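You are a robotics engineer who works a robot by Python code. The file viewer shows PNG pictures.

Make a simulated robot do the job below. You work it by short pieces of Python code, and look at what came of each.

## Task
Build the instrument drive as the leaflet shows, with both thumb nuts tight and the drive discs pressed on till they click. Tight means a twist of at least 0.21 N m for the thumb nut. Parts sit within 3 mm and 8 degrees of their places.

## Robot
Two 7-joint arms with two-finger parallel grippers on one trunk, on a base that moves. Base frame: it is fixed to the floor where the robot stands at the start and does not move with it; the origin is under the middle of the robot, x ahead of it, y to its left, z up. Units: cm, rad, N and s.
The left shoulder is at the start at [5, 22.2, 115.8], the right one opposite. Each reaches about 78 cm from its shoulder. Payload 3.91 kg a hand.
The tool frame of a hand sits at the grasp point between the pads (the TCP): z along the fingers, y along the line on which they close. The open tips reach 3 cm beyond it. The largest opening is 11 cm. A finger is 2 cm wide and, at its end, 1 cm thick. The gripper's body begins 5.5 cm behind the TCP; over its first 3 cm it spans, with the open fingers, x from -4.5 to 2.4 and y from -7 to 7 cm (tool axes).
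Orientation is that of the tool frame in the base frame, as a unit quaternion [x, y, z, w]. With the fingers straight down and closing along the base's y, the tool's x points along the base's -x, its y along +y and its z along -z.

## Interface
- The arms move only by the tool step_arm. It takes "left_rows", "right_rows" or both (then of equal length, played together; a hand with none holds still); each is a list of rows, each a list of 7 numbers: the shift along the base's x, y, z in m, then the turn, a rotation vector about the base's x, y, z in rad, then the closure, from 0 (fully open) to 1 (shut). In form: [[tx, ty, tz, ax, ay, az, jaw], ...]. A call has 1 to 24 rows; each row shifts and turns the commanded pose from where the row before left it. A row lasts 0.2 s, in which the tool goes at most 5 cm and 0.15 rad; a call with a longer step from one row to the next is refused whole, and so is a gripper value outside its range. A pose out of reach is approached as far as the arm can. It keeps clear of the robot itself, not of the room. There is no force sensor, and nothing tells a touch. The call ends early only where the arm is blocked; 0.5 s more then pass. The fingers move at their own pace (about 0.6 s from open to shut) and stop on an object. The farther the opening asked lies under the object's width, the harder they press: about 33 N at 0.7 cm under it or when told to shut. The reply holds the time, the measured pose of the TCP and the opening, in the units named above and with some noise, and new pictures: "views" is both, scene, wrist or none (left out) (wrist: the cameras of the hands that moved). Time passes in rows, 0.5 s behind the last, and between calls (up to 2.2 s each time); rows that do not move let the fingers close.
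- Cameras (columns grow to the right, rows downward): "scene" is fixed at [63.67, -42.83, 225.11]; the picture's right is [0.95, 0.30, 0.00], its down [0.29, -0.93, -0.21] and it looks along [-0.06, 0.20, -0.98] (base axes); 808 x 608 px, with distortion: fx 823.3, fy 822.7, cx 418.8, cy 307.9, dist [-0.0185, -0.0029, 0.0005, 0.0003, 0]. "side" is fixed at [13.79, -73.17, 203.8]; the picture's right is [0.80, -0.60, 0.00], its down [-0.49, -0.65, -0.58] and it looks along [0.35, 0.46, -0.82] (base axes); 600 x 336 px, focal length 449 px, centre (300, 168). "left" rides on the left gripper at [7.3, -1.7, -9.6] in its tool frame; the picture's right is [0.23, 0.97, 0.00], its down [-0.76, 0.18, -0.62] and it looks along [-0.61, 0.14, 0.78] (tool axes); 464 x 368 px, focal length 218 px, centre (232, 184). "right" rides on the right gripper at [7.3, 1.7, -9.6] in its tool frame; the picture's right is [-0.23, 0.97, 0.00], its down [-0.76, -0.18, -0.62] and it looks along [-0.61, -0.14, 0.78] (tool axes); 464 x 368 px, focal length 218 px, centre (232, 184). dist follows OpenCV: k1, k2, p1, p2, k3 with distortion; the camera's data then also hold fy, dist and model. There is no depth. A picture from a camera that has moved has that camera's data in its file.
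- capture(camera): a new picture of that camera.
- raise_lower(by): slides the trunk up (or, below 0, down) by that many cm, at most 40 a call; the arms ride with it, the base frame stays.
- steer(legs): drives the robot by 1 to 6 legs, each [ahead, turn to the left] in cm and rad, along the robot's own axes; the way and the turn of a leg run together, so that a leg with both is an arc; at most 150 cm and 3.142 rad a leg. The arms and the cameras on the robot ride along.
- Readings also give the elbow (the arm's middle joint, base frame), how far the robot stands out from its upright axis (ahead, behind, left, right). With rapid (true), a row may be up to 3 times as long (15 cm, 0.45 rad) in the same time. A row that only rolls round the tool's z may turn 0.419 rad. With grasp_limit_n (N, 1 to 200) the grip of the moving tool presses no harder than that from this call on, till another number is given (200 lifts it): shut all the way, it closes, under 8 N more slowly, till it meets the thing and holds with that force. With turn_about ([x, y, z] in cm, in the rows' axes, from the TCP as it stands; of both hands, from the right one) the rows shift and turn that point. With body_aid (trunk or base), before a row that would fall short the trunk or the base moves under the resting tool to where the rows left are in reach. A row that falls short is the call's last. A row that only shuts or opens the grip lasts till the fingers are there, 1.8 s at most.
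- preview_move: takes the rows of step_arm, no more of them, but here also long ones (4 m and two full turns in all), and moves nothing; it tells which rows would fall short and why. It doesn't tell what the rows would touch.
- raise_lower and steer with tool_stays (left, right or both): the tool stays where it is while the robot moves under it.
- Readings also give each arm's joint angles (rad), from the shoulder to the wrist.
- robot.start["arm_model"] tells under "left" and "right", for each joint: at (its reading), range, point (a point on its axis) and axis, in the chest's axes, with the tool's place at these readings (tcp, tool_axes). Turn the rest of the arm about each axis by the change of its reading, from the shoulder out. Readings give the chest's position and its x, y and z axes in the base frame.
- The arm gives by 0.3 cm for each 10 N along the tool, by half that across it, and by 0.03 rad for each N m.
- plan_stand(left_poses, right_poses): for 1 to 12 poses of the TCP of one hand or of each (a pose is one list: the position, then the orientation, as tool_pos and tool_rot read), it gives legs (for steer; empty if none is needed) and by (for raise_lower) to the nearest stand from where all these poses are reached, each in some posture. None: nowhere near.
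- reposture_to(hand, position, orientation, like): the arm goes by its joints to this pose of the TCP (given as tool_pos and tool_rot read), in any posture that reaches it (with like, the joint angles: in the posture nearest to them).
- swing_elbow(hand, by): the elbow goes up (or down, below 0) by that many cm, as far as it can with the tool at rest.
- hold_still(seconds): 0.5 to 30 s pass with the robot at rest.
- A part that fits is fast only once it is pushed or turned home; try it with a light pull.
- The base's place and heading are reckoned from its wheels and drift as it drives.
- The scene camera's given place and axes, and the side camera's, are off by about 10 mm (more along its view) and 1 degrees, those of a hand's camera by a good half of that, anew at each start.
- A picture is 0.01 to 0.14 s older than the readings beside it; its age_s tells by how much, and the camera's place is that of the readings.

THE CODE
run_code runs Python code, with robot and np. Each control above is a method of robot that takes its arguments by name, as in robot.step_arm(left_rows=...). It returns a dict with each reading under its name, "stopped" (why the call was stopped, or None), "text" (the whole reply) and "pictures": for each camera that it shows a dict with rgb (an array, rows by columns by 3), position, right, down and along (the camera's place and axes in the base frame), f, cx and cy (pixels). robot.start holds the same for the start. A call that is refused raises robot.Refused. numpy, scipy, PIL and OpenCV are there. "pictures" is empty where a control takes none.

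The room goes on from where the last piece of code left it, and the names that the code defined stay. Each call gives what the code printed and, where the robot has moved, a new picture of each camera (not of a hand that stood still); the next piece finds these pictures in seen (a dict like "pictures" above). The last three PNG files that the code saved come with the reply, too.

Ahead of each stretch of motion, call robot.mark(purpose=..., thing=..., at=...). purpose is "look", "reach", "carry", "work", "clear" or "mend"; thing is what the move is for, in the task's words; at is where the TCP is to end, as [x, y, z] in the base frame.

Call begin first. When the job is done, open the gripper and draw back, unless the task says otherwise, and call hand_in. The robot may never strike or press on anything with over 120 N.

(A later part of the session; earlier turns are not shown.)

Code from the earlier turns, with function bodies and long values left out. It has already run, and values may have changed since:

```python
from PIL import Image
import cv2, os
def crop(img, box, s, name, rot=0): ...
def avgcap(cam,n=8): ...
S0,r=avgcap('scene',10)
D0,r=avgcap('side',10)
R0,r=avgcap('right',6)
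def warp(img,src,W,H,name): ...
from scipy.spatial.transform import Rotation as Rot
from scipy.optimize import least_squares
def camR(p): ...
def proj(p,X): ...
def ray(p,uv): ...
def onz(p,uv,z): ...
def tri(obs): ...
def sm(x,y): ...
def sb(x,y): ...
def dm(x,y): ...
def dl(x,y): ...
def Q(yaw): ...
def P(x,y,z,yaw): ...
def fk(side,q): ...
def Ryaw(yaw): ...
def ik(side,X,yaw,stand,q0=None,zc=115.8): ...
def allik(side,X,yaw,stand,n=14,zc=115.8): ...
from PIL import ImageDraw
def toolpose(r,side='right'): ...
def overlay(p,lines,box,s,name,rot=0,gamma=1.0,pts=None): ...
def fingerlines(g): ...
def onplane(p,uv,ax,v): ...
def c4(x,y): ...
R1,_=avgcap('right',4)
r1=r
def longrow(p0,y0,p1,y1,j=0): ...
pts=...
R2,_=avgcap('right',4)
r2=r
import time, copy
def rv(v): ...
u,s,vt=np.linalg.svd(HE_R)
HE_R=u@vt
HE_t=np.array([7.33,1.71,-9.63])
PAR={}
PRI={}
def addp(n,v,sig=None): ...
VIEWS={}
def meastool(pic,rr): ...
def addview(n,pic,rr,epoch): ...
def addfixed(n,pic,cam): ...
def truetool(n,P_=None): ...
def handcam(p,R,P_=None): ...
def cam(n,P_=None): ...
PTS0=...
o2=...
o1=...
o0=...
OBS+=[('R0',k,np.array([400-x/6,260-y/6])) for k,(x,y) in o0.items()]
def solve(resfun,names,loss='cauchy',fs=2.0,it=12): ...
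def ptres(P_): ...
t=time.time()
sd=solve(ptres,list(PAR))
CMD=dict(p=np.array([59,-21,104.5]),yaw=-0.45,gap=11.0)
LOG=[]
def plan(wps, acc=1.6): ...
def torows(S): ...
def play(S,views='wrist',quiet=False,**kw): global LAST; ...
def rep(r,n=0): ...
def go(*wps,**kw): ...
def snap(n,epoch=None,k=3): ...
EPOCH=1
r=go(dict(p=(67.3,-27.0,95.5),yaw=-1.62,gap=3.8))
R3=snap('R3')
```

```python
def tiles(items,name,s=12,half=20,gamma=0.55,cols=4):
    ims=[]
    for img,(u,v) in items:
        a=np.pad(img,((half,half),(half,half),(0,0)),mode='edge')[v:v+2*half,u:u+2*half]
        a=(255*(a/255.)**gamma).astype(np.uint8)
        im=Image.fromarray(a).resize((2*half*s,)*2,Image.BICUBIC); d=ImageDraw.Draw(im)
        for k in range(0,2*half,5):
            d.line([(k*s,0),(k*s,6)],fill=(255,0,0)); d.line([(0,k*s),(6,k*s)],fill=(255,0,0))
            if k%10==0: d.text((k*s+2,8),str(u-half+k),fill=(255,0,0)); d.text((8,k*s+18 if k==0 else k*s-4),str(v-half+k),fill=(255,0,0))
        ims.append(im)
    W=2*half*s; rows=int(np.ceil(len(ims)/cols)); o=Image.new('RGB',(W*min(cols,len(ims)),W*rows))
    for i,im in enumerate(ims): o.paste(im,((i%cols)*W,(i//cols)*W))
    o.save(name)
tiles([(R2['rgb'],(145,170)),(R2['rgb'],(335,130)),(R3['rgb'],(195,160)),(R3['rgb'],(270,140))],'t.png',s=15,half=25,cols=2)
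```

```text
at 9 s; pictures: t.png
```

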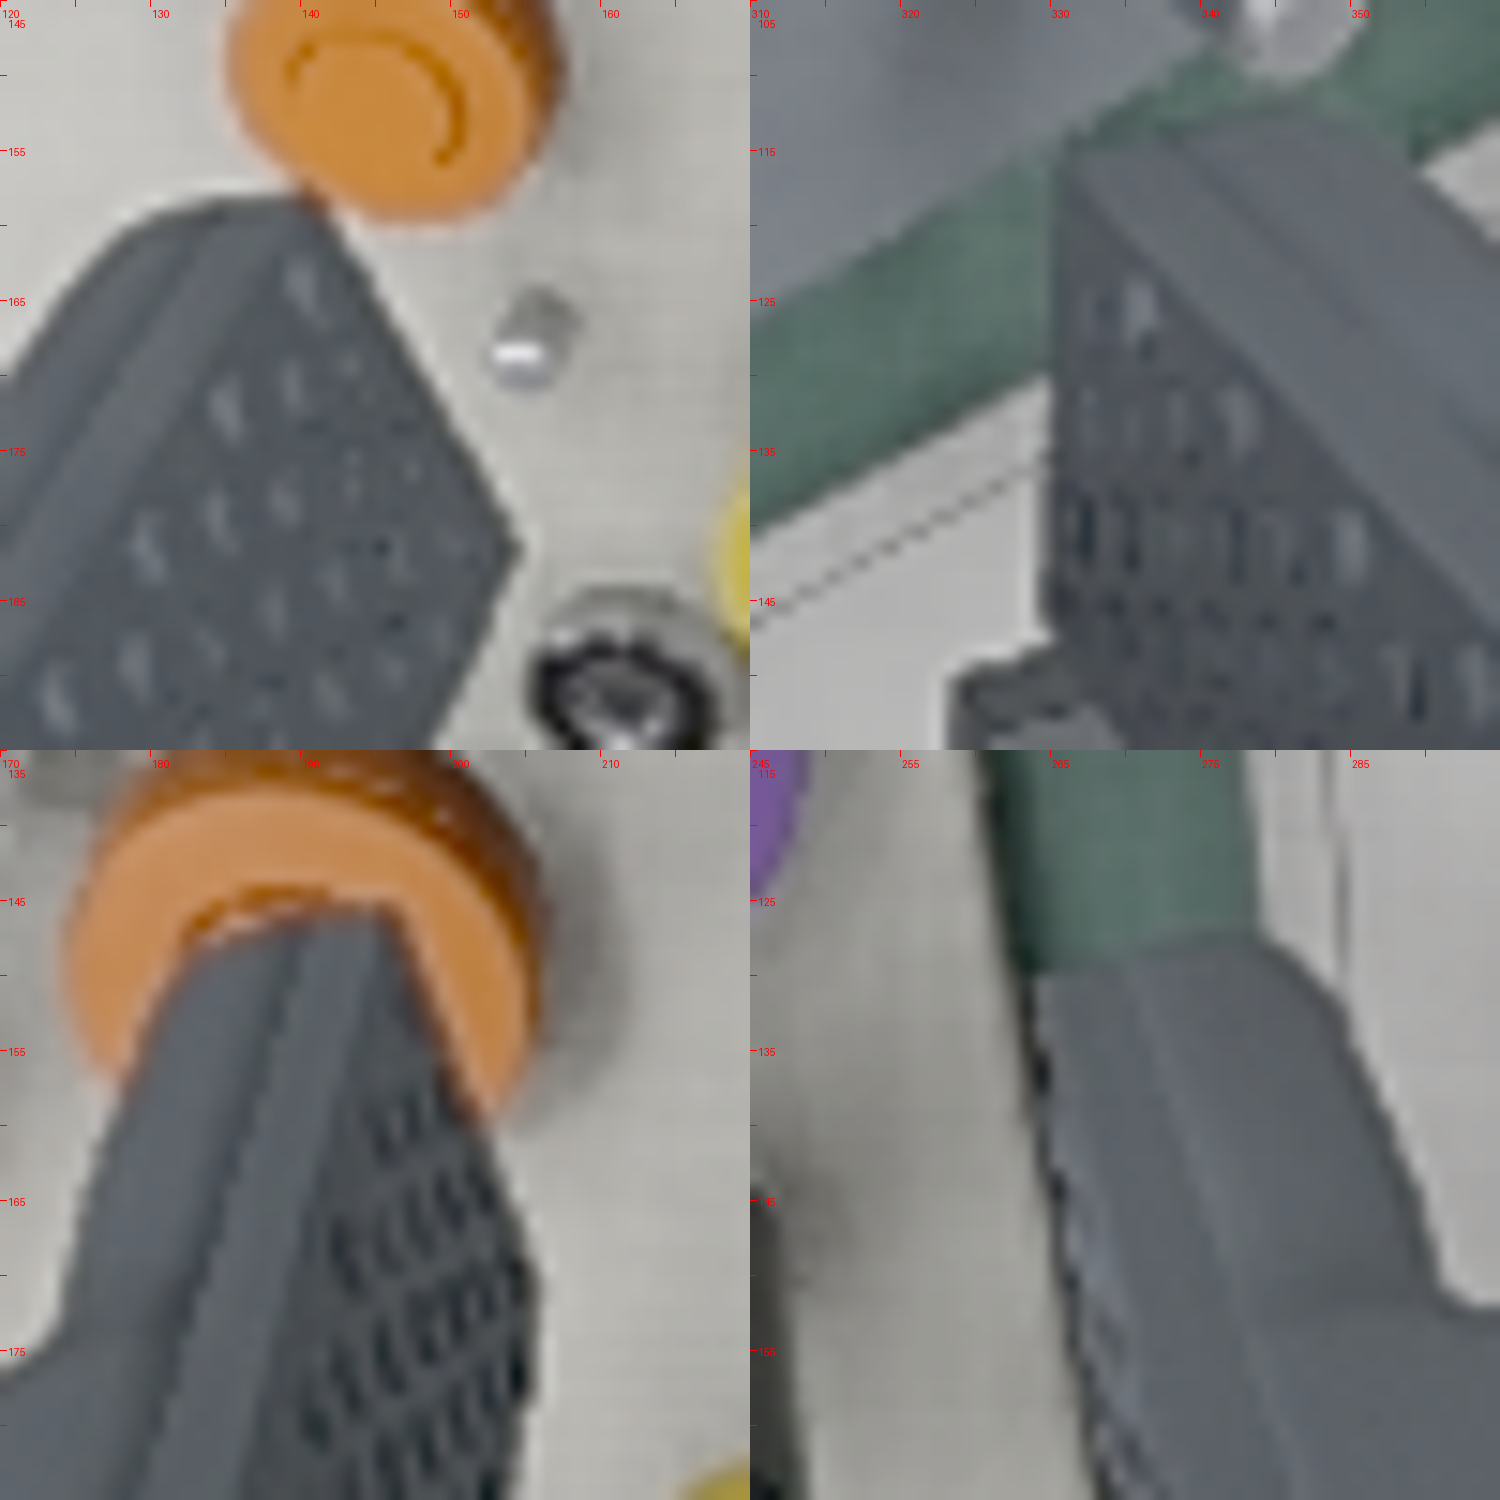

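```python
o3=dict(pur1=(846,816),sp2=(828,546),yellow=(897,356),red=(1362,595),green=(1603,520),pur2=(1395,179),nut2=(757,153),sp1=(1697,347),mat_fl=(757,1013))
OBS+=[('R3',k,np.array([404-x/5,280-y/5])) for k,(x,y) in o3.items()]
FOBS=[(11,1,-1,(140.8,157.8)),(11,-1,-1,(154.8,181.5)),(11,1,1,(330.5,115.2)),(11,-1,1,(329.3,146.3)),(3.82,1,-1,(196.0,145.5)),(3.82,-1,-1,(206.0,170.3)),(3.82,1,1,(263.8,130.0))]
addp('fing',[1,0,3,0],[.1,.2,.03,.05])
def fres(P_):
    w,dl_,zt,x0=P_['fing']; c=handcam(np.zeros(3),np.eye(3),P_)
    X=[[x0+sx*w,sy*(g/2+dl_),zt] for g,sx,sy,uv in FOBS]
    return ((proj(c,X)-[f[3] for f in FOBS])/.4).ravel()
def allres(P_): return np.r_[ptres(P_),fres(P_)]
solve(allres,list(PAR),loss='l2',it=4); sd=solve(allres,list(PAR)); print(np.std(ptres(PAR))*.35, fres(PAR)*.4)
for n in PAR: print(n,PAR[n],sd[n])
```

```text
0.2303786354045668 [-0.121 -0.196 -0.056 -0.092 -0.133  0.196 -0.141 -0.214  0.024 -0.211  0.041  0.719  0.245  0.153]
he [-0.78  -0.176  1.172  0.004  0.007 -0.007] [0.06  0.039 0.064 0.002 0.003 0.002]
ep0 [ 0.056 -0.112 -0.004] [0.127 0.115 0.003]
c_scene [ 0.487 -0.167  0.221 -0.003 -0.004 -0.006] [0.777 0.555 0.355 0.004 0.006 0.003]
c_side [ 0.719 -0.709  1.5   -0.004  0.004 -0.007] [0.637 0.545 0.575 0.005 0.005 0.003]
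v_R0 [ 0.   -0.    0.01  0.    0.   -0.  ] [0.05  0.05  0.046 0.001 0.001 0.001]
v_R1 [ 0.025 -0.025 -0.036 -0.    -0.001  0.001] [0.044 0.044 0.044 0.001 0.001 0.001]
v_R2 [-0.049  0.079 -0.005  0.001  0.    -0.001] [0.038 0.037 0.038 0.001 0.001 0.001]
p_mat_nl [ 48.124 -23.666  85.53 ] [0.067 0.06  0.139]
p_mat_fl [ 69.603 -24.974  85.531] [0.054 0.063 0.151]
p_mat_fr [ 68.149 -50.474  85.573] [0.091 0.115 0.162]
p_mat_nr [ 46.635 -49.179  85.576] [0.094 0.106 0.145]
p_green [ 53.28  -27.867  88.376] [0.059 0.055 0.107]
p_red [ 58.237 -27.716  88.306] [0.052 0.054 0.107]
p_yellow [ 64.051 -35.383  88.352] [0.054 0.074 0.117]
p_blue [ 58.89  -43.104  88.276] [0.082 0.09  0.17 ]
p_pur1 [ 67.552 -27.014  87.078] [0.05  0.063 0.131]
p_pur2 [ 49.577 -38.944  87.115] [0.073 0.079 0.122]
p_nut1 [ 52.159 -44.27   87.098] [0.079 0.092 0.136]
p_nut2 [ 64.844 -44.55   87.212] [0.071 0.099 0.129]
p_sp1 [ 49.724 -30.286  89.36 ] [0.063 0.06  0.107]
p_sp2 [ 66.799 -30.635  89.329] [0.05  0.069 0.117]
p_base_nl [59.062  1.512 86.81 ] [0.101 0.142 0.302]
p_base_fl [69.71   0.93  86.997] [0.117 0.126 0.254]
p_base_fr [ 68.653 -19.888  86.798] [0.077 0.065 0.16 ]
p_base_nr [ 57.785 -19.31   86.829] [0.059 0.054 0.162]
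p_studL [64.277 -0.869 92.046] [0.1   0.108 0.224]
p_studR [ 63.275 -17.394  92.83 ] [0.067 0.05  0.142]
p_shNL [61.219 -7.823 92.26 ] [0.079 0.08  0.181]
p_shFL [66.444 -8.174 92.342] [0.088 0.073 0.159]
p_shNR [ 60.978 -12.648  92.265] [0.069 0.056 0.159]
p_shFR [ 66.139 -12.964  92.301] [0.078 0.058 0.147]
p_pinN [61.478 -3.621 89.134] [0.092 0.105 0.248]
p_pinF [66.649 -4.015 89.389] [0.095 0.094 0.177]
p_leaf_tl [ 88.46    6.149 111.529] [0.189 0.183 0.317]
p_leaf_tr [ 85.916 -35.837 111.381] [0.189 0.147 0.351]
p_leaf_br [ 70.818 -34.942  85.224] [0.074 0.085 0.155]
p_leaf_bl [73.278  7.244 85.295] [0.141 0.162 0.283]
v_R3 [ 0.022 -0.053  0.029 -0.     0.     0.   ] [0.046 0.043 0.043 0.001 0.001 0.001]
fing [0.955 0.109 2.999 0.015] [0.012 0.022 0.03  0.042]
at 9 s; pictures: none, as the robot has not moved
```

```python
from scipy.ndimage import map_coordinates, gaussian_filter1d
ct=handcam(np.zeros(3),np.eye(3))
for uv in [(263.8,130),(279,127.5),(284.5,132),(291,151.5),(301.5,152),(311,169),(322,190),(338,224),(183,148.5),(174,173),(163,179),(151,208),(134,252)]:
    print(uv,onplane(ct,uv,0,0.96)-[0,1.91*np.sign(uv[0]-230),0])
addp('zmat',85.55); addp('zbase',86.83)
DIM=dict(cap=[1.5,2.8,.47],pur=[1.1,1.53,.38],sp=[.9,3.8,.5],nut=[1.4,1.6,.42],disc=[1.4,1.2,.7],brg=[1.1,.8,.45],sh=[.4,5.45,0],stud=[.38,5.9,0],pin=[.3,2.3,0],peg=[.3,.9,0])
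for k,v in DIM.items(): addp('d_'+k,v,[.2,.4,.2])
OBJ={}
def addobj(n,typ,xy,z0,views=None,dz=0):
    OBJ[n]=dict(typ=typ,z0=z0,views=views,dz=dz,gone=None); addp('xy_'+n,np.array(xy)[:2])
for n in ['green','red','yellow','blue']: addobj(n,'cap',PAR['p_'+n],'zmat')
for n,t_ in [('pur1','pur'),('pur2','pur'),('sp1','sp'),('sp2','sp'),('nut1','nut'),('nut2','nut')]: addobj(n,t_,PAR['p_'+n],'zmat')
for n,t_ in [('shNL','sh'),('shFL','sh'),('shNR','sh'),('shFR','sh'),('studL','stud'),('studR','stud'),('pinN','pin'),('pinF','pin')]: addobj(n,t_,PAR['p_'+n],'zbase')
cS=cam('S0')
for n,uv in dict(d1=(332,394),d2=(717,336),d3=(522,483),d4=(417,843)).items(): addobj(n,'disc',onz(cS,sm(*uv),86.75),'zmat')
for n,uv in dict(b1=(372,122),b2=(535,353),b3=(663,668),b4=(302,820)).items(): addobj(n,'brg',onz(cS,sm(*uv),86.35),'zmat')
for i,uv in enumerate([(690,272),(639,413),(587,554),(533,698),(479,844),(629,902)]): addobj('g%d'%i,'peg',onz(cS,sm(*uv),86.3),'zmat')
def present(o,v):
    ks=list(VIEWS); i=ks.index(v); O=OBJ[o]
    if O['views'] is not None and i<O['views']: return False
    if O['gone'] is not None and i>=O['gone']: return False
    return True
def geo(o,P_=None):
    P_=PAR if P_ is None else P_
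    O=OBJ[o]; d=P_['d_'+O['typ']]; z0=P_[O['z0']][0]+O['dz']; return P_['xy_'+o],d[0],z0,z0+d[1],d[2]
def handmask(c_tool,gap,held=None):
    m=np.zeros((368,464),np.uint8)
    cv2.fillPoly(m,[np.int32([[0,280],[464,219],[464,368],[0,368]])],1)
    for sg in (1,-1):
        for (za,ta,zb,tb_) in [(3.1,1.15,1.0,1.35),(1.3,2.0,-5.5,2.4)]:
            X=[[sx*1.08,sg*(gap/2-.02+t_*k),z] for sx in (1,-1) for z,t_ in ((za,ta),(zb,tb_)) for k in (0,1)]
            cv2.fillConvexPoly(m,cv2.convexHull(np.int32(np.round(proj(c_tool,X)-.5))),1)
    if held is not None:
        r_,za,zb=held; th=np.linspace(0,6.28,24)
        X=[[r_*1.1*np.cos(a),r_*1.1*np.sin(a),z] for a in th for z in (za,zb)]
        cv2.fillConvexPoly(m,cv2.convexHull(np.int32(np.round(proj(c_tool,X)-.5))),1)
    return cv2.dilate(m,np.ones((5,5),np.uint8))
def ycc(rgb):
    a=cv2.cvtColor(rgb.astype(np.float32),cv2.COLOR_RGB2YCrCb); return a*np.array([1,.7,.7],np.float32)
def findedges(A,uv,nrm,w=2.0,thr=4,pol=0):
    s=np.arange(-w-1,w+1.001,.125); tan=np.c_[-nrm[:,1],nrm[:,0]]
    prof=0
    for k in (-.7,0,.7):
        q=uv[:,None,:]+s[None,:,None]*nrm[:,None,:]+k*tan[:,None,:]-.5
        prof=prof+np.stack([map_coordinates(A[...,ch],[q[...,1],q[...,0]],order=3,prefilter=False,mode='nearest') for ch in range(3)],-1)/3
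    G=np.gradient(prof,.125,axis=1); g=np.linalg.norm(G,axis=2)
    if pol: g=g*(G[...,0]*pol>0)
    gw=g*np.exp(-.5*(s/(w*1.0))**2)[None]; gw[:,np.abs(s)>w]=0
    i=gw.argmax(1); ar=np.arange(len(i))
    for _ in range(8):
        i=np.clip(i,1,len(s)-2); i=i+(g[ar,i+1]>g[ar,i]).astype(int)-((g[ar,i-1]>g[ar,i])&(g[ar,i+1]<=g[ar,i])).astype(int)
    i=np.clip(i,1,len(s)-2); a,b,c=g[ar,i-1],g[ar,i],g[ar,i+1]
    off=s[i]+.125*np.clip(.5*(a-c)/np.minimum(a-2*b+c,-1e-6),-1,1)
    return uv+off[:,None]*nrm,(b>thr)&(np.abs(off)<w),b
def occluded(C,X,v,skip):
    occ=np.zeros(len(X),bool)
    for o in OBJ:
        if o==skip or not present(o,v): continue
        xy,r_,z0,z1,_=geo(o); r_=r_+.1
        za=np.maximum(z0,X[:,2]+.05); ok=za<z1+.1
        A_=X[:,:2]+(C[:2]-X[:,:2])*((za-X[:,2])/(C[2]-X[:,2]))[:,None]; B_=X[:,:2]+(C[:2]-X[:,:2])*((z1+.1-X[:,2])/(C[2]-X[:,2]))[:,None]
        d=B_-A_; t_=np.clip(((xy-A_)*d).sum(1)/np.maximum((d*d).sum(1),1e-9),0,1)
        occ|=ok&(np.linalg.norm(A_+d*t_[:,None]-xy,axis=1)<r_)
    return occ
def samples(c,xy,r_,z0,z1,rh,typ):
    C=np.array(c['position']); d=C[:2]-xy; D=np.linalg.norm(d); ph=np.arctan2(d[1],d[0]); al=np.arccos(min(r_/max(D,1e-6),1))
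    ppc=c['f']/max((np.r_[xy,z1]-C)@np.array(c['along']),1); S=[]
    def arc(a0,a1,lev,rk,rad):
        n=max(3,int((a1-a0)*rad*ppc/1.5))
        for a in a0+(np.arange(n)+.5)/n*(a1-a0): S.append((a,lev,rk,0))
    post=typ in('sh','stud','pin')
    if not post: arc(ph+al,ph+2*np.pi-al,1,0,r_)
    if al>.5: arc(ph-al+.15,ph+al-.15,0,0,r_)
    if typ in('cap','pur','sp','nut'): arc(0,2*np.pi,1,1,rh)
    if typ in('sh','stud','pin','sp','pur','disc','nut') and al>.8:
        top={'sh':.88,'stud':.65,'pin':.8}.get(typ,.9)
        n=int(np.linalg.norm(np.diff(proj(c,[[*xy,z0],[*xy,z1]]),axis=0))*(top-.1)/1.5)
        for l in .1+(np.arange(n)+.5)/max(n,1)*(top-.1):
            S+= [(ph+al,l,0,1),(ph-al,l,0,-1)]
    return np.array(S).reshape(-1,4)
def sX(S,xy,r_,z0,z1,rh):
    rr=np.where(S[:,2]>0,rh,r_); return np.c_[xy[0]+rr*np.cos(S[:,0]),xy[1]+rr*np.sin(S[:,0]),z0+(z1-z0)*S[:,1]]
def sN(c,S,g):
    X=sX(S,*g); uv=proj(c,X); S2=S.copy(); S2[:,0]+=np.where(S[:,3]==0,1e-3,0); S2[:,1]+=np.where(S[:,3]!=0,1e-3,0)
    t_=proj(c,sX(S2,*g))-uv; n=np.c_[-t_[:,1],t_[:,0]]; n/=np.linalg.norm(n,axis=1)[:,None]
    out=proj(c,X+1e-2*np.c_[np.cos(S[:,0]),np.sin(S[:,0]),0*S[:,0]])-uv; n*=np.sign((n*out).sum(1))[:,None]
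    return X,uv,n
EDG={}
def measure(v,w=2.0):
    c=cam(v); V=VIEWS[v]; A=ycc(c['rgb']); H,W=A.shape[:2]; out=[]
    mk=handmask(handcam(np.zeros(3),np.eye(3)),V['gap'],V.get('held')) if V['kind']=='right' else V.get('mask',np.zeros((H,W),np.uint8))
    for o in OBJ:
        if not present(o,v) or OBJ[o]['typ']=='peg' or OBJ[o].get('nofit'): continue
        g=geo(o); C=np.array(c['position'])
        if (np.r_[g[0],g[3]]-C)@np.array(c['along'])<4: continue
        S=samples(c,*g,OBJ[o]['typ'])
        if not len(S): continue
        X,uv,n=sN(c,S,g)
        ok=(uv[:,0]>4)&(uv[:,0]<W-4)&(uv[:,1]>4)&(uv[:,1]<H-4)
        ok[ok]&=mk[uv[ok,1].astype(int),uv[ok,0].astype(int)]==0
        ok&=~occluded(C,X,v,o)
        if ok.sum()<3: continue
        S,uv,n=S[ok],uv[ok],n[ok]; m,gd,st=findedges(A,uv,n,w,thr=2.5)
        if gd.sum()>=3: out.append((o,S[gd],m[gd],n[gd]))
    EDG[v]=out
def eres(P_,views=None):
    out=[]
    for v in (views or EDG):
        if not EDG[v]: continue
        X=np.concatenate([sX(S,*geo(o,P_)) for o,S,m,n in EDG[v]]); m=np.concatenate([e[2] for e in EDG[v]]); n=np.concatenate([e[3] for e in EDG[v]])
        out.append(((proj(cam(v,P_),X)-m)*n).sum(1)/.5)
    return np.concatenate(out)
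def cyl(xy,r_,z0,z1,rh=0):
    th=np.linspace(0,2*np.pi,40); L=[np.c_[xy[0]+r_*np.cos(th),xy[1]+r_*np.sin(th),z+0*th] for z in (z0,z1)]
    if rh: L.append(np.c_[xy[0]+rh*np.cos(th),xy[1]+rh*np.sin(th),z1+0*th])
    return L
def show(v,box,s,name='o.png',rot=180,extra=[],edges=True,gamma=.75):
    c=cam(v); L=list(extra)
    for o in OBJ:
        if present(o,v) and (np.r_[geo(o)[0],88]-c['position'])@c['along']>4: L+=cyl(*geo(o))
    overlay(c,L,box,s,name,rot,gamma,pts=np.concatenate([e[2] for e in EDG[v]]) if edges and EDG.get(v) else None)
def fullres(P_): return np.r_[ptres(P_)*.5,fres(P_),eres(P_)]
def refine(views,names=None,ws=(2.0,1.3)):
    for w in ws:
        for v in views: measure(v,w)
        sd=solve(fullres,names or [n for n in PAR],fs=1.0,it=5)
    return sd
t=time.time(); sd=refine(['S0','R0','R1','R2','R3']); print(time.time()-t,[(v,round(np.median(np.abs(eres(PAR,[v])))*.5,2)) for v in EDG])
for n in PAR:
    if not n.startswith('p_'): print(n,PAR[n],sd[n])
show('R2',(20,0,464,230),4,'o1.png'); show('R3',(20,80,280,260),6,'o2.png')
```

```text
(263.8, 130) [0.96  0.099 3.046]
(279, 127.5) [0.96  0.936 2.939]
(284.5, 132) [0.96  1.116 2.281]
(291, 151.5) [0.96  1.041 0.282]
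(301.5, 152) [0.96  1.462 0.068]
(311, 169) [ 0.96   1.507 -1.28 ]
(322, 190) [ 0.96   1.527 -2.584]
(338, 224) [ 0.96   1.504 -4.14 ]
(183, 148.5) [ 0.96  -0.928  2.98 ]
(174, 173) [ 0.96  -0.949  0.5  ]
(163, 179) [ 0.96  -1.46   0.158]
(151, 208) [ 0.96  -1.469 -1.868]
(134, 252) [ 0.96  -1.429 -4.027]
14.223880529403687 [('S0', np.float64(0.21)), ('R0', np.float64(0.17)), ('R1', np.float64(0.12)), ('R2', np.float64(0.1)), ('R3', np.float64(0.13))]
he [-0.775 -0.17   1.185  0.005  0.007 -0.007] [0.043 0.025 0.065 0.001 0.002 0.002]
ep0 [ 0.012 -0.085 -0.004] [0.107 0.099 0.002]
c_scene [-0.316 -0.436  0.088 -0.003 -0.009 -0.002] [0.533 0.439 0.287 0.003 0.004 0.002]
c_side [ 0.163 -0.736  1.049 -0.008  0.001 -0.004] [0.849 0.755 0.787 0.007 0.006 0.004]
v_R0 [ 0.    -0.     0.021  0.    -0.    -0.   ] [0.05  0.05  0.041 0.001 0.001 0.001]
v_R1 [ 0.029 -0.031 -0.053 -0.    -0.     0.001] [0.041 0.041 0.038 0.001 0.001 0.001]
v_R2 [-0.041  0.091  0.041  0.001  0.    -0.001] [0.035 0.032 0.031 0.001 0.001 0.001]
v_R3 [ 0.012 -0.059 -0.01  -0.     0.001 -0.   ] [0.044 0.039 0.039 0.001 0.001 0.001]
fing [0.959 0.109 2.999 0.005] [0.012 0.022 0.03  0.039]
zmat [85.828] [0.096]
zbase [87.213] [0.106]
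d_cap [1.475 2.517 0.445] [0.005 0.014 0.005]
d_pur [1.084 1.282 0.349] [0.006 0.022 0.008]
d_sp [0.86  3.525 0.467] [0.004 0.016 0.006]
d_nut [1.333 1.363 0.384] [0.009 0.025 0.011]
d_disc [1.375 1.085 0.7  ] [0.006 0.019 0.2  ]
d_brg [1.003 0.749 0.45 ] [0.007 0.02  0.2  ]
d_sh [0.392 5.45  0.   ] [0.004 0.4   0.2  ]
d_stud [0.4 5.9 0. ] [0.011 0.4   0.2  ]
d_pin [0.289 2.3   0.   ] [0.01 0.4  0.2 ]
d_peg [0.3 0.9 0. ] [0.2 0.4 0.2]
xy_green [ 53.309 -27.876] [0.041 0.043]
xy_red [ 58.26  -27.706] [0.038 0.042]
xy_yellow [ 64.058 -35.343] [0.045 0.056]
xy_blue [ 58.907 -43.101] [0.058 0.069]
xy_pur1 [ 67.545 -27.015] [0.042 0.047]
xy_pur2 [ 49.609 -38.941] [0.057 0.064]
xy_sp1 [ 49.686 -30.26 ] [0.047 0.049]
xy_sp2 [ 66.809 -30.621] [0.042 0.051]
xy_nut1 [ 52.199 -44.23 ] [0.063 0.073]
xy_nut2 [ 64.898 -44.519] [0.061 0.075]
xy_shNL [61.226 -7.864] [0.059 0.05 ]
xy_shFL [66.419 -8.159] [0.065 0.051]
xy_shNR [ 60.94  -12.656] [0.053 0.042]
xy_shFR [ 66.14  -12.961] [0.059 0.044]
xy_studL [64.247 -0.967] [0.078 0.069]
xy_studR [ 63.286 -17.397] [0.052 0.041]
xy_pinN [61.503 -3.634] [0.079 0.071]
xy_pinF [66.667 -3.956] [0.074 0.062]
xy_d1 [ 51.024 -34.615] [0.05  0.055]
xy_d2 [ 62.79  -28.993] [0.04  0.046]
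xy_d3 [ 57.972 -35.606] [0.046 0.055]
xy_d4 [ 58.18  -47.784] [0.067 0.08 ]
xy_b1 [ 49.564 -25.374] [0.046 0.045]
xy_b2 [ 57.099 -31.317] [0.043 0.049]
xy_b3 [ 64.24  -39.942] [0.053 0.067]
xy_b4 [ 54.363 -48.028] [0.07  0.081]
xy_g0 [ 61.29  -27.159] [50. 50.]
xy_g1 [ 61.02  -32.198] [50. 50.]
xy_g2 [ 60.722 -37.175] [50. 50.]
xy_g3 [ 60.393 -42.195] [50. 50.]
xy_g4 [ 60.089 -47.204] [50. 50.]
xy_g5 [ 65.342 -47.541] [50. 50.]
at 9 s; pictures: o1.png, o2.png
```

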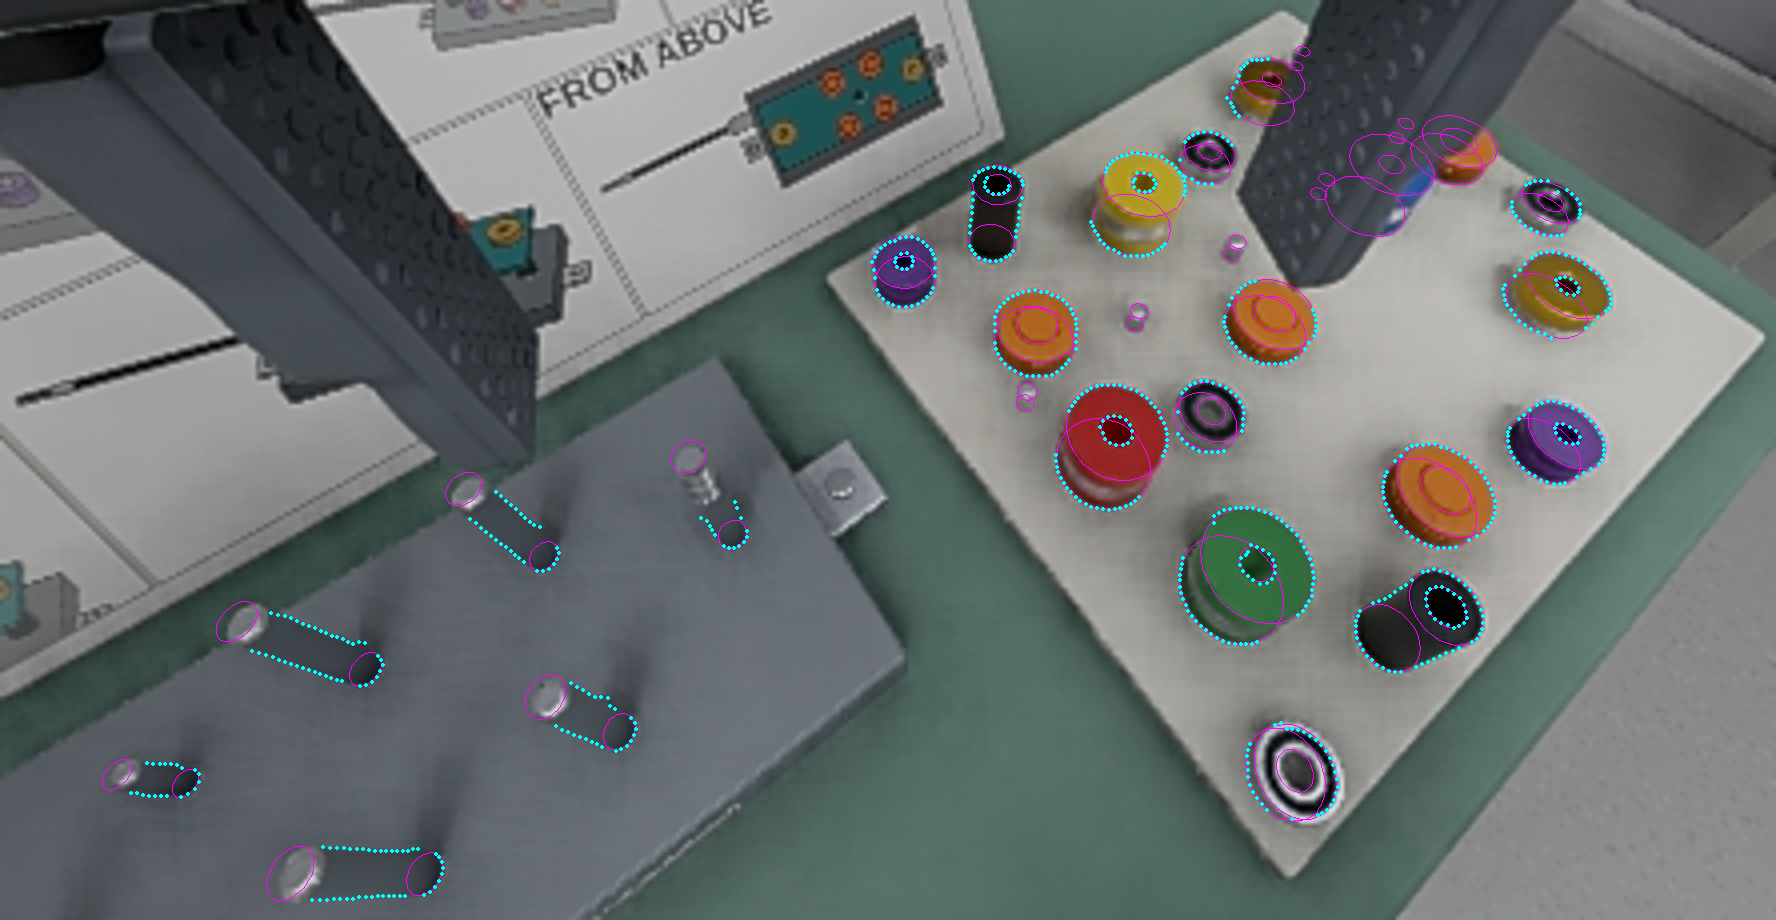

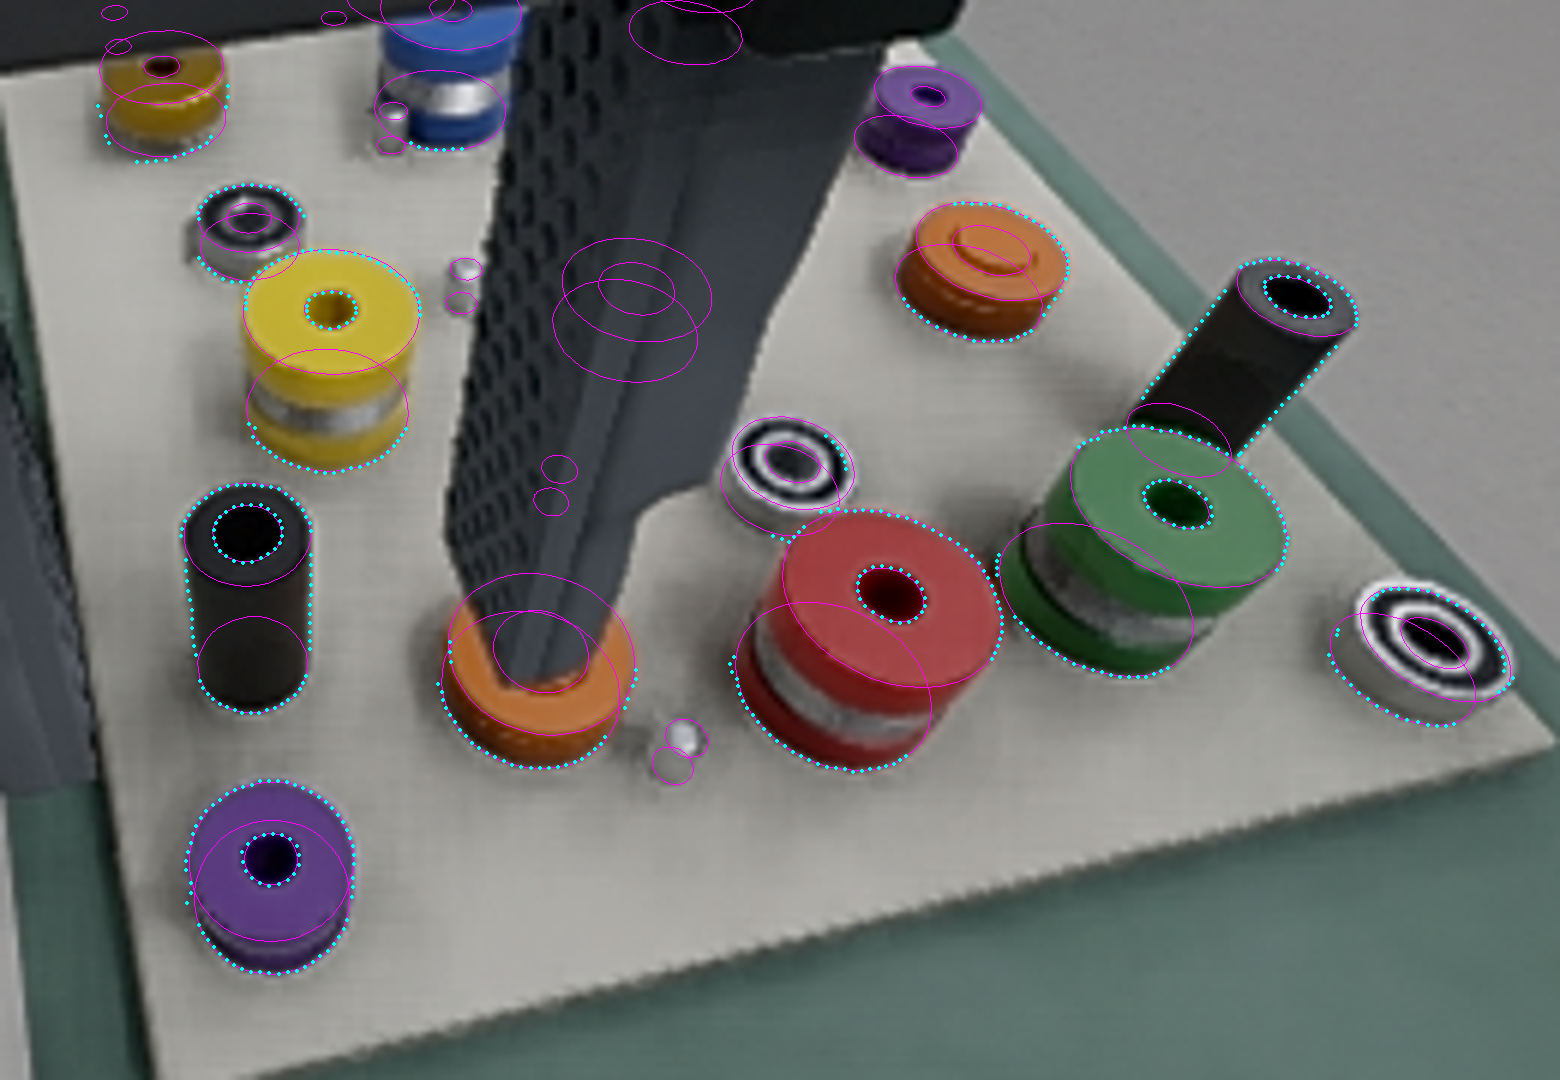

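```python
def track(v):
    p,R=truetool(v); c=VIEWS[v]['cmd']; return p-c['p'],Rot.from_matrix(R@Ryaw(c['yaw']).T).as_rotvec()
print(track('R3'))
ZMAT=85.75
xy=PAR['xy_pur1']; e=track('R3')[0]
robot.mark(purpose='reach',thing='purple roller',at=[*map(float,xy),89.0])
go(dict(p=np.r_[xy,89.0]-e*.7,gap=3.3,v=2.5),views='none')
def grip(gap,lim=20,n=4,views='none'):
    S=np.array([np.r_[CMD['p'],CMD['yaw'],gap]]*(n+1)); return play(S,views=views,grasp_limit_n=lim)
grip(0,20,n=1,views='wrist')
OBJ['pur1']['gone']=len(VIEWS)
R4=snap('R4'); VIEWS['R4']['held']=(1.1,1.9,3.3)
crop(R4['rgb'],(132,60,332,230),8,'r.png',180)
```

```text
(array([ 0.078, -0.025, -0.056]), array([-0.001, -0.001, -0.003]))
t 10.0 n 4 cmd [ 67.49  -26.997  89.039] -1.62 err [-0.07   0.097 -0.079] [0.001 0.001 0.001] gap 3.32 q [1.271, 1.311, -1.454, 1.527, -1.641, 1.395, -0.955]
t 10.8 n 1 cmd [ 67.49  -26.997  89.039] -1.62 err [-0.07   0.107 -0.089] [0.001 0.001 0.001] gap 2.12 q [1.271, 1.311, -1.454, 1.527, -1.641, 1.395, -0.955]
R4 cam in tool [ 7.314  1.897 -9.653]
at 11 s; pictures: scene, right, side, r.png
```

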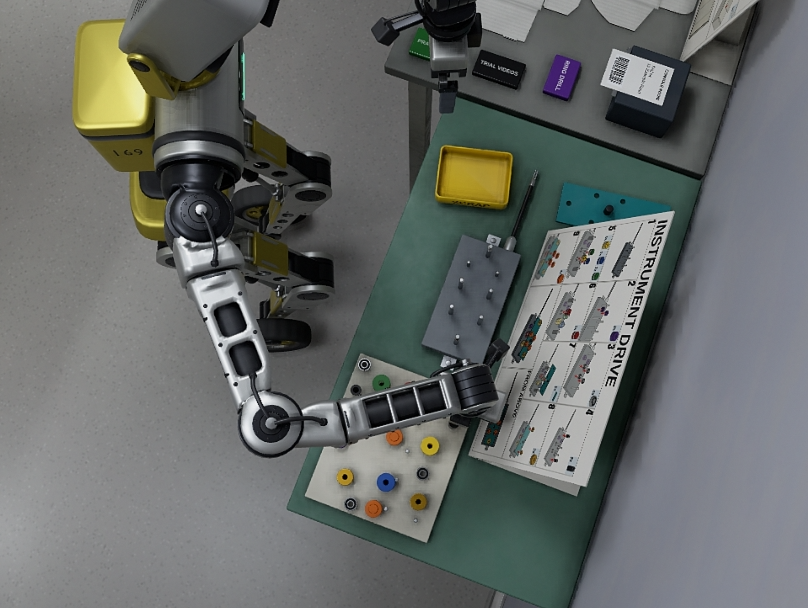

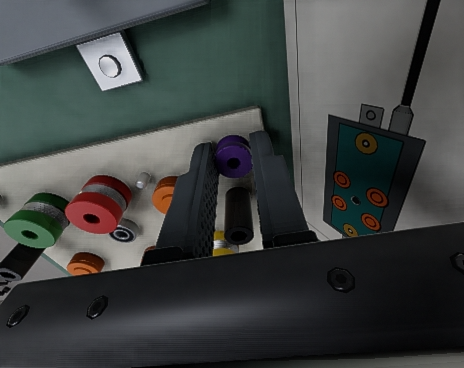

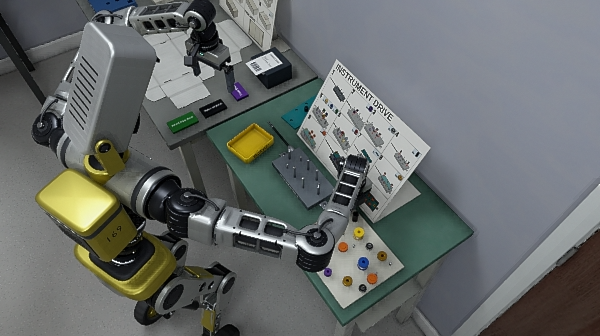

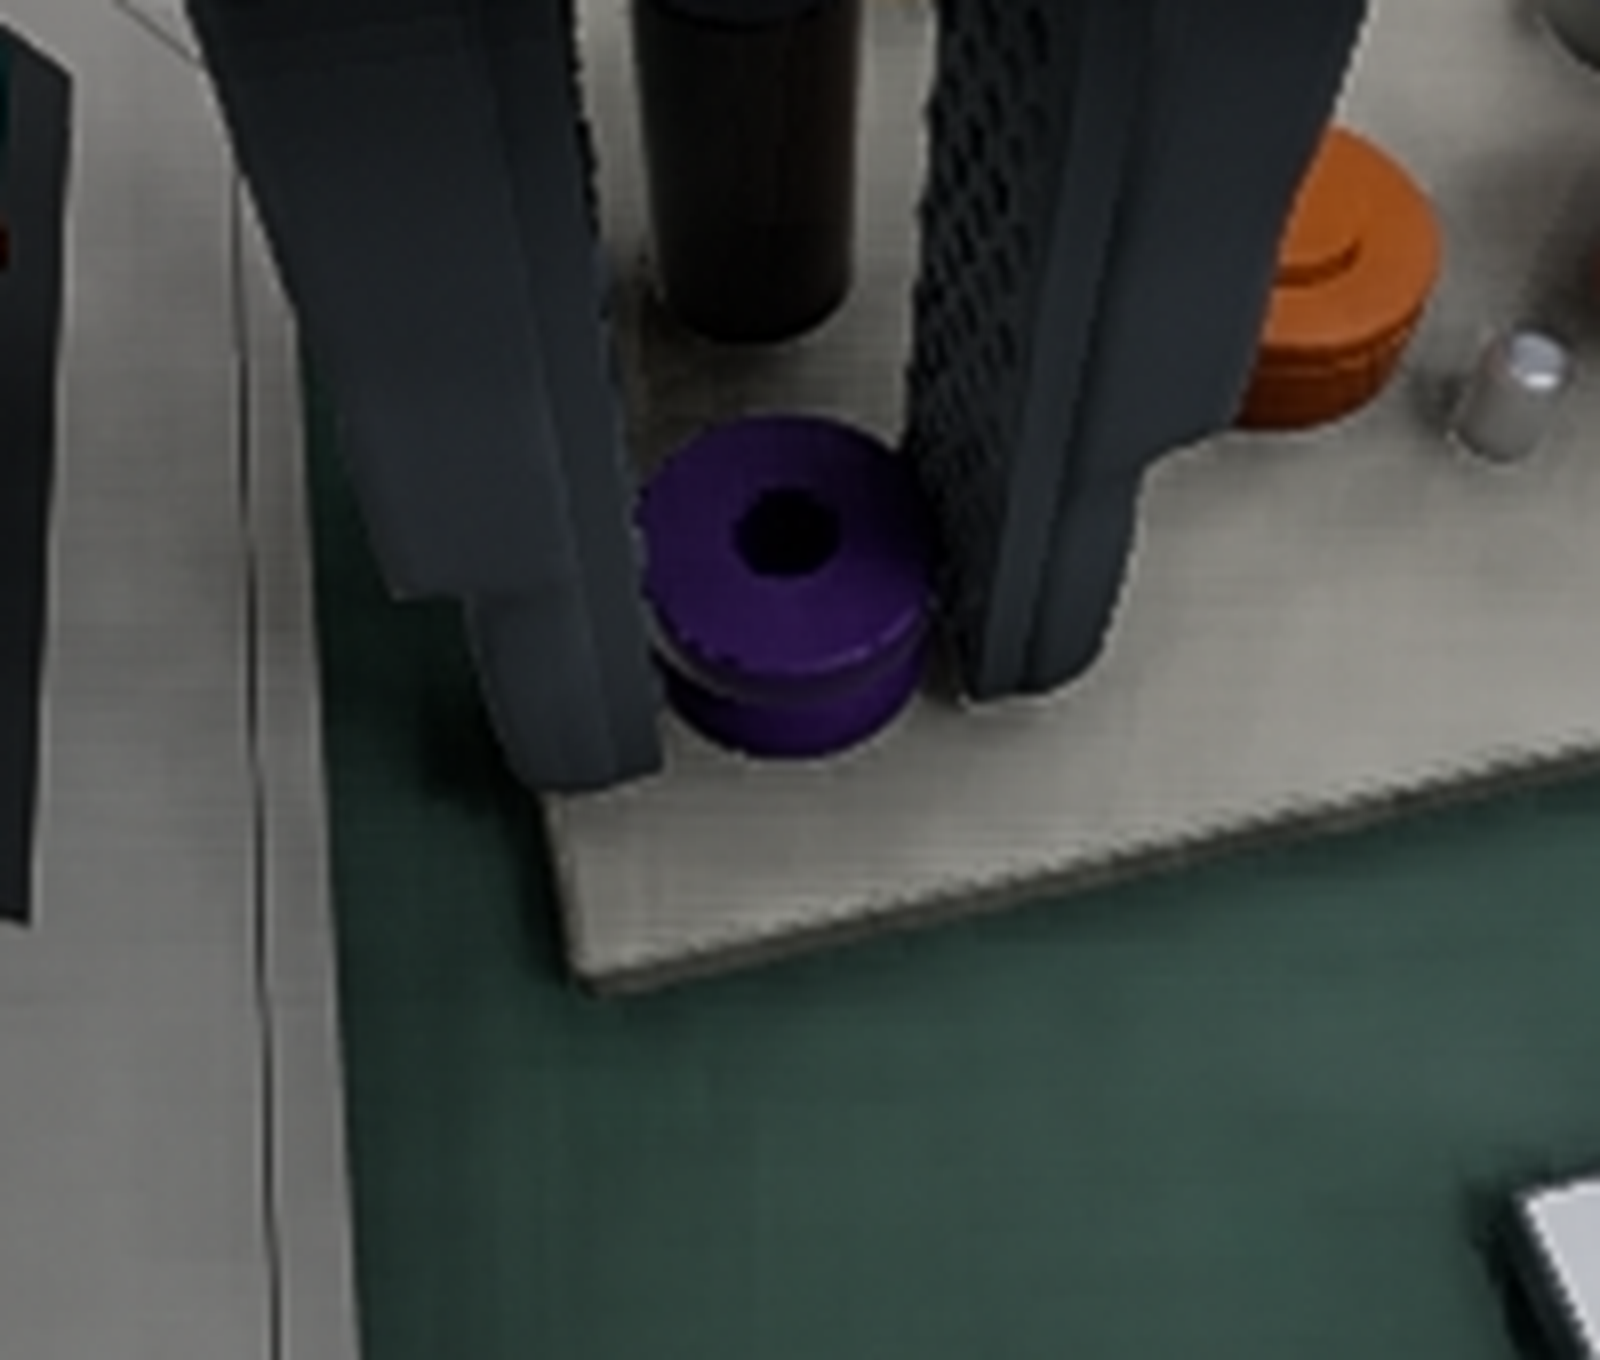

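```python
HELD={}
def refine_view(v,ws=(2.5,1.3)):
    for w in ws:
        measure(v,w)
        if EDG[v]: sd=solve(lambda P_:eres(P_,[v]),['v_'+v],fs=1.0,it=6)
    print(v,'edges',sum(len(e[1]) for e in EDG[v]),'med',round(np.median(np.abs(eres(PAR,[v])))*.5,2),'true-cmd',*track(v))
def fitheld(v,typ,ztop,sz=.04,x0=(0,0),name='h.png'):
    c=handcam(np.zeros(3),np.eye(3)); c['rgb']=VIEWS[v]['pic']['rgb']; A=ycc(c['rgb']); r_,h,rh=PAR['d_'+typ]
    x=np.array([*x0,ztop],float)
    S=[]
    for a in np.arange(-45,45.1,4): S.append((np.radians(a+192),1,0,0))
    for a in np.arange(-35,35.1,4): S.append((np.radians(a+8),0,0,0))
    if typ in('cap','pur','sp','nut'):
        for a in np.arange(0,360,10): S.append((np.radians(a),1,1,0))
    S=np.array(S,float)
    G=lambda x:(x[:2],r_,x[2]+h,x[2],rh)
    for w in (3.5,2.0,1.3):
        X,uv,n=sN(c,S,G(x)); m,gd,st=findedges(A,uv,n,w,thr=1.5)
        f=lambda y:np.r_[((proj(c,sX(S,*G(y)))-m)*n).sum(1)[gd]/.5,(y[2]-ztop)/sz]
        s=least_squares(f,x,loss='cauchy'); x=s.x
    res=((proj(c,sX(S,*G(x)))-m)*n).sum(1)
    print('held',typ,x,'prior z',round(ztop,3),'med',np.median(np.abs(res[gd])).round(2),'far',res[(S[:,1]==1)&(S[:,2]==0)].mean().round(2),'near',res[S[:,1]==0].mean().round(2))
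    if name: overlay(c,cyl(*G(x)),(192,105,282,205),9,name,180,.6,pts=m[gd])
    return x
refine_view('R4')
ztop=truetool('R4')[0][2]-(PAR['zmat'][0]+PAR['d_pur'][1])
hx=fitheld('R4','pur',ztop)
xy=PAR['xy_pinF']
robot.mark(purpose='carry',thing='purple roller',at=[*map(float,xy),90.4])
go(dict(z=97.5,r=4),dict(p=(*xy,97.5),r=3.0),dict(z=93.5,v=2.5))
R5=snap('R5'); VIEWS['R5']['held']=(1.1,1.9,3.3)
refine_view('R5'); hx=fitheld('R5','pur',ztop)
show('R5',(90,40,350,250),6,'o1.png')
```

```text
R4 edges 473 med 0.15 true-cmd [ 0.033  0.025 -0.06 ] [-0.002  0.001  0.002]
held pur [-0.038  0.022  1.858] prior z 1.868 med 0.16 far 0.05 near -0.03
t 13.3 n 10 cmd [66.667 -3.956 93.5  ] -1.62 err [0.053 0.096 0.07 ] [0.    0.    0.001] gap 2.12 q [1.393, 0.803, -1.421, 1.552, -1.695, 1.59, -0.433]
R5 cam in tool [ 7.229  1.684 -9.6  ]
R5 edges 129 med 0.2 true-cmd [0.099 0.164 0.089] [-0.     0.001  0.001]
held pur [-0.023  0.026  1.841] prior z 1.868 med 0.15 far 0.02 near 0.01
at 13 s; pictures: scene, right, side, h.png, o1.png
```

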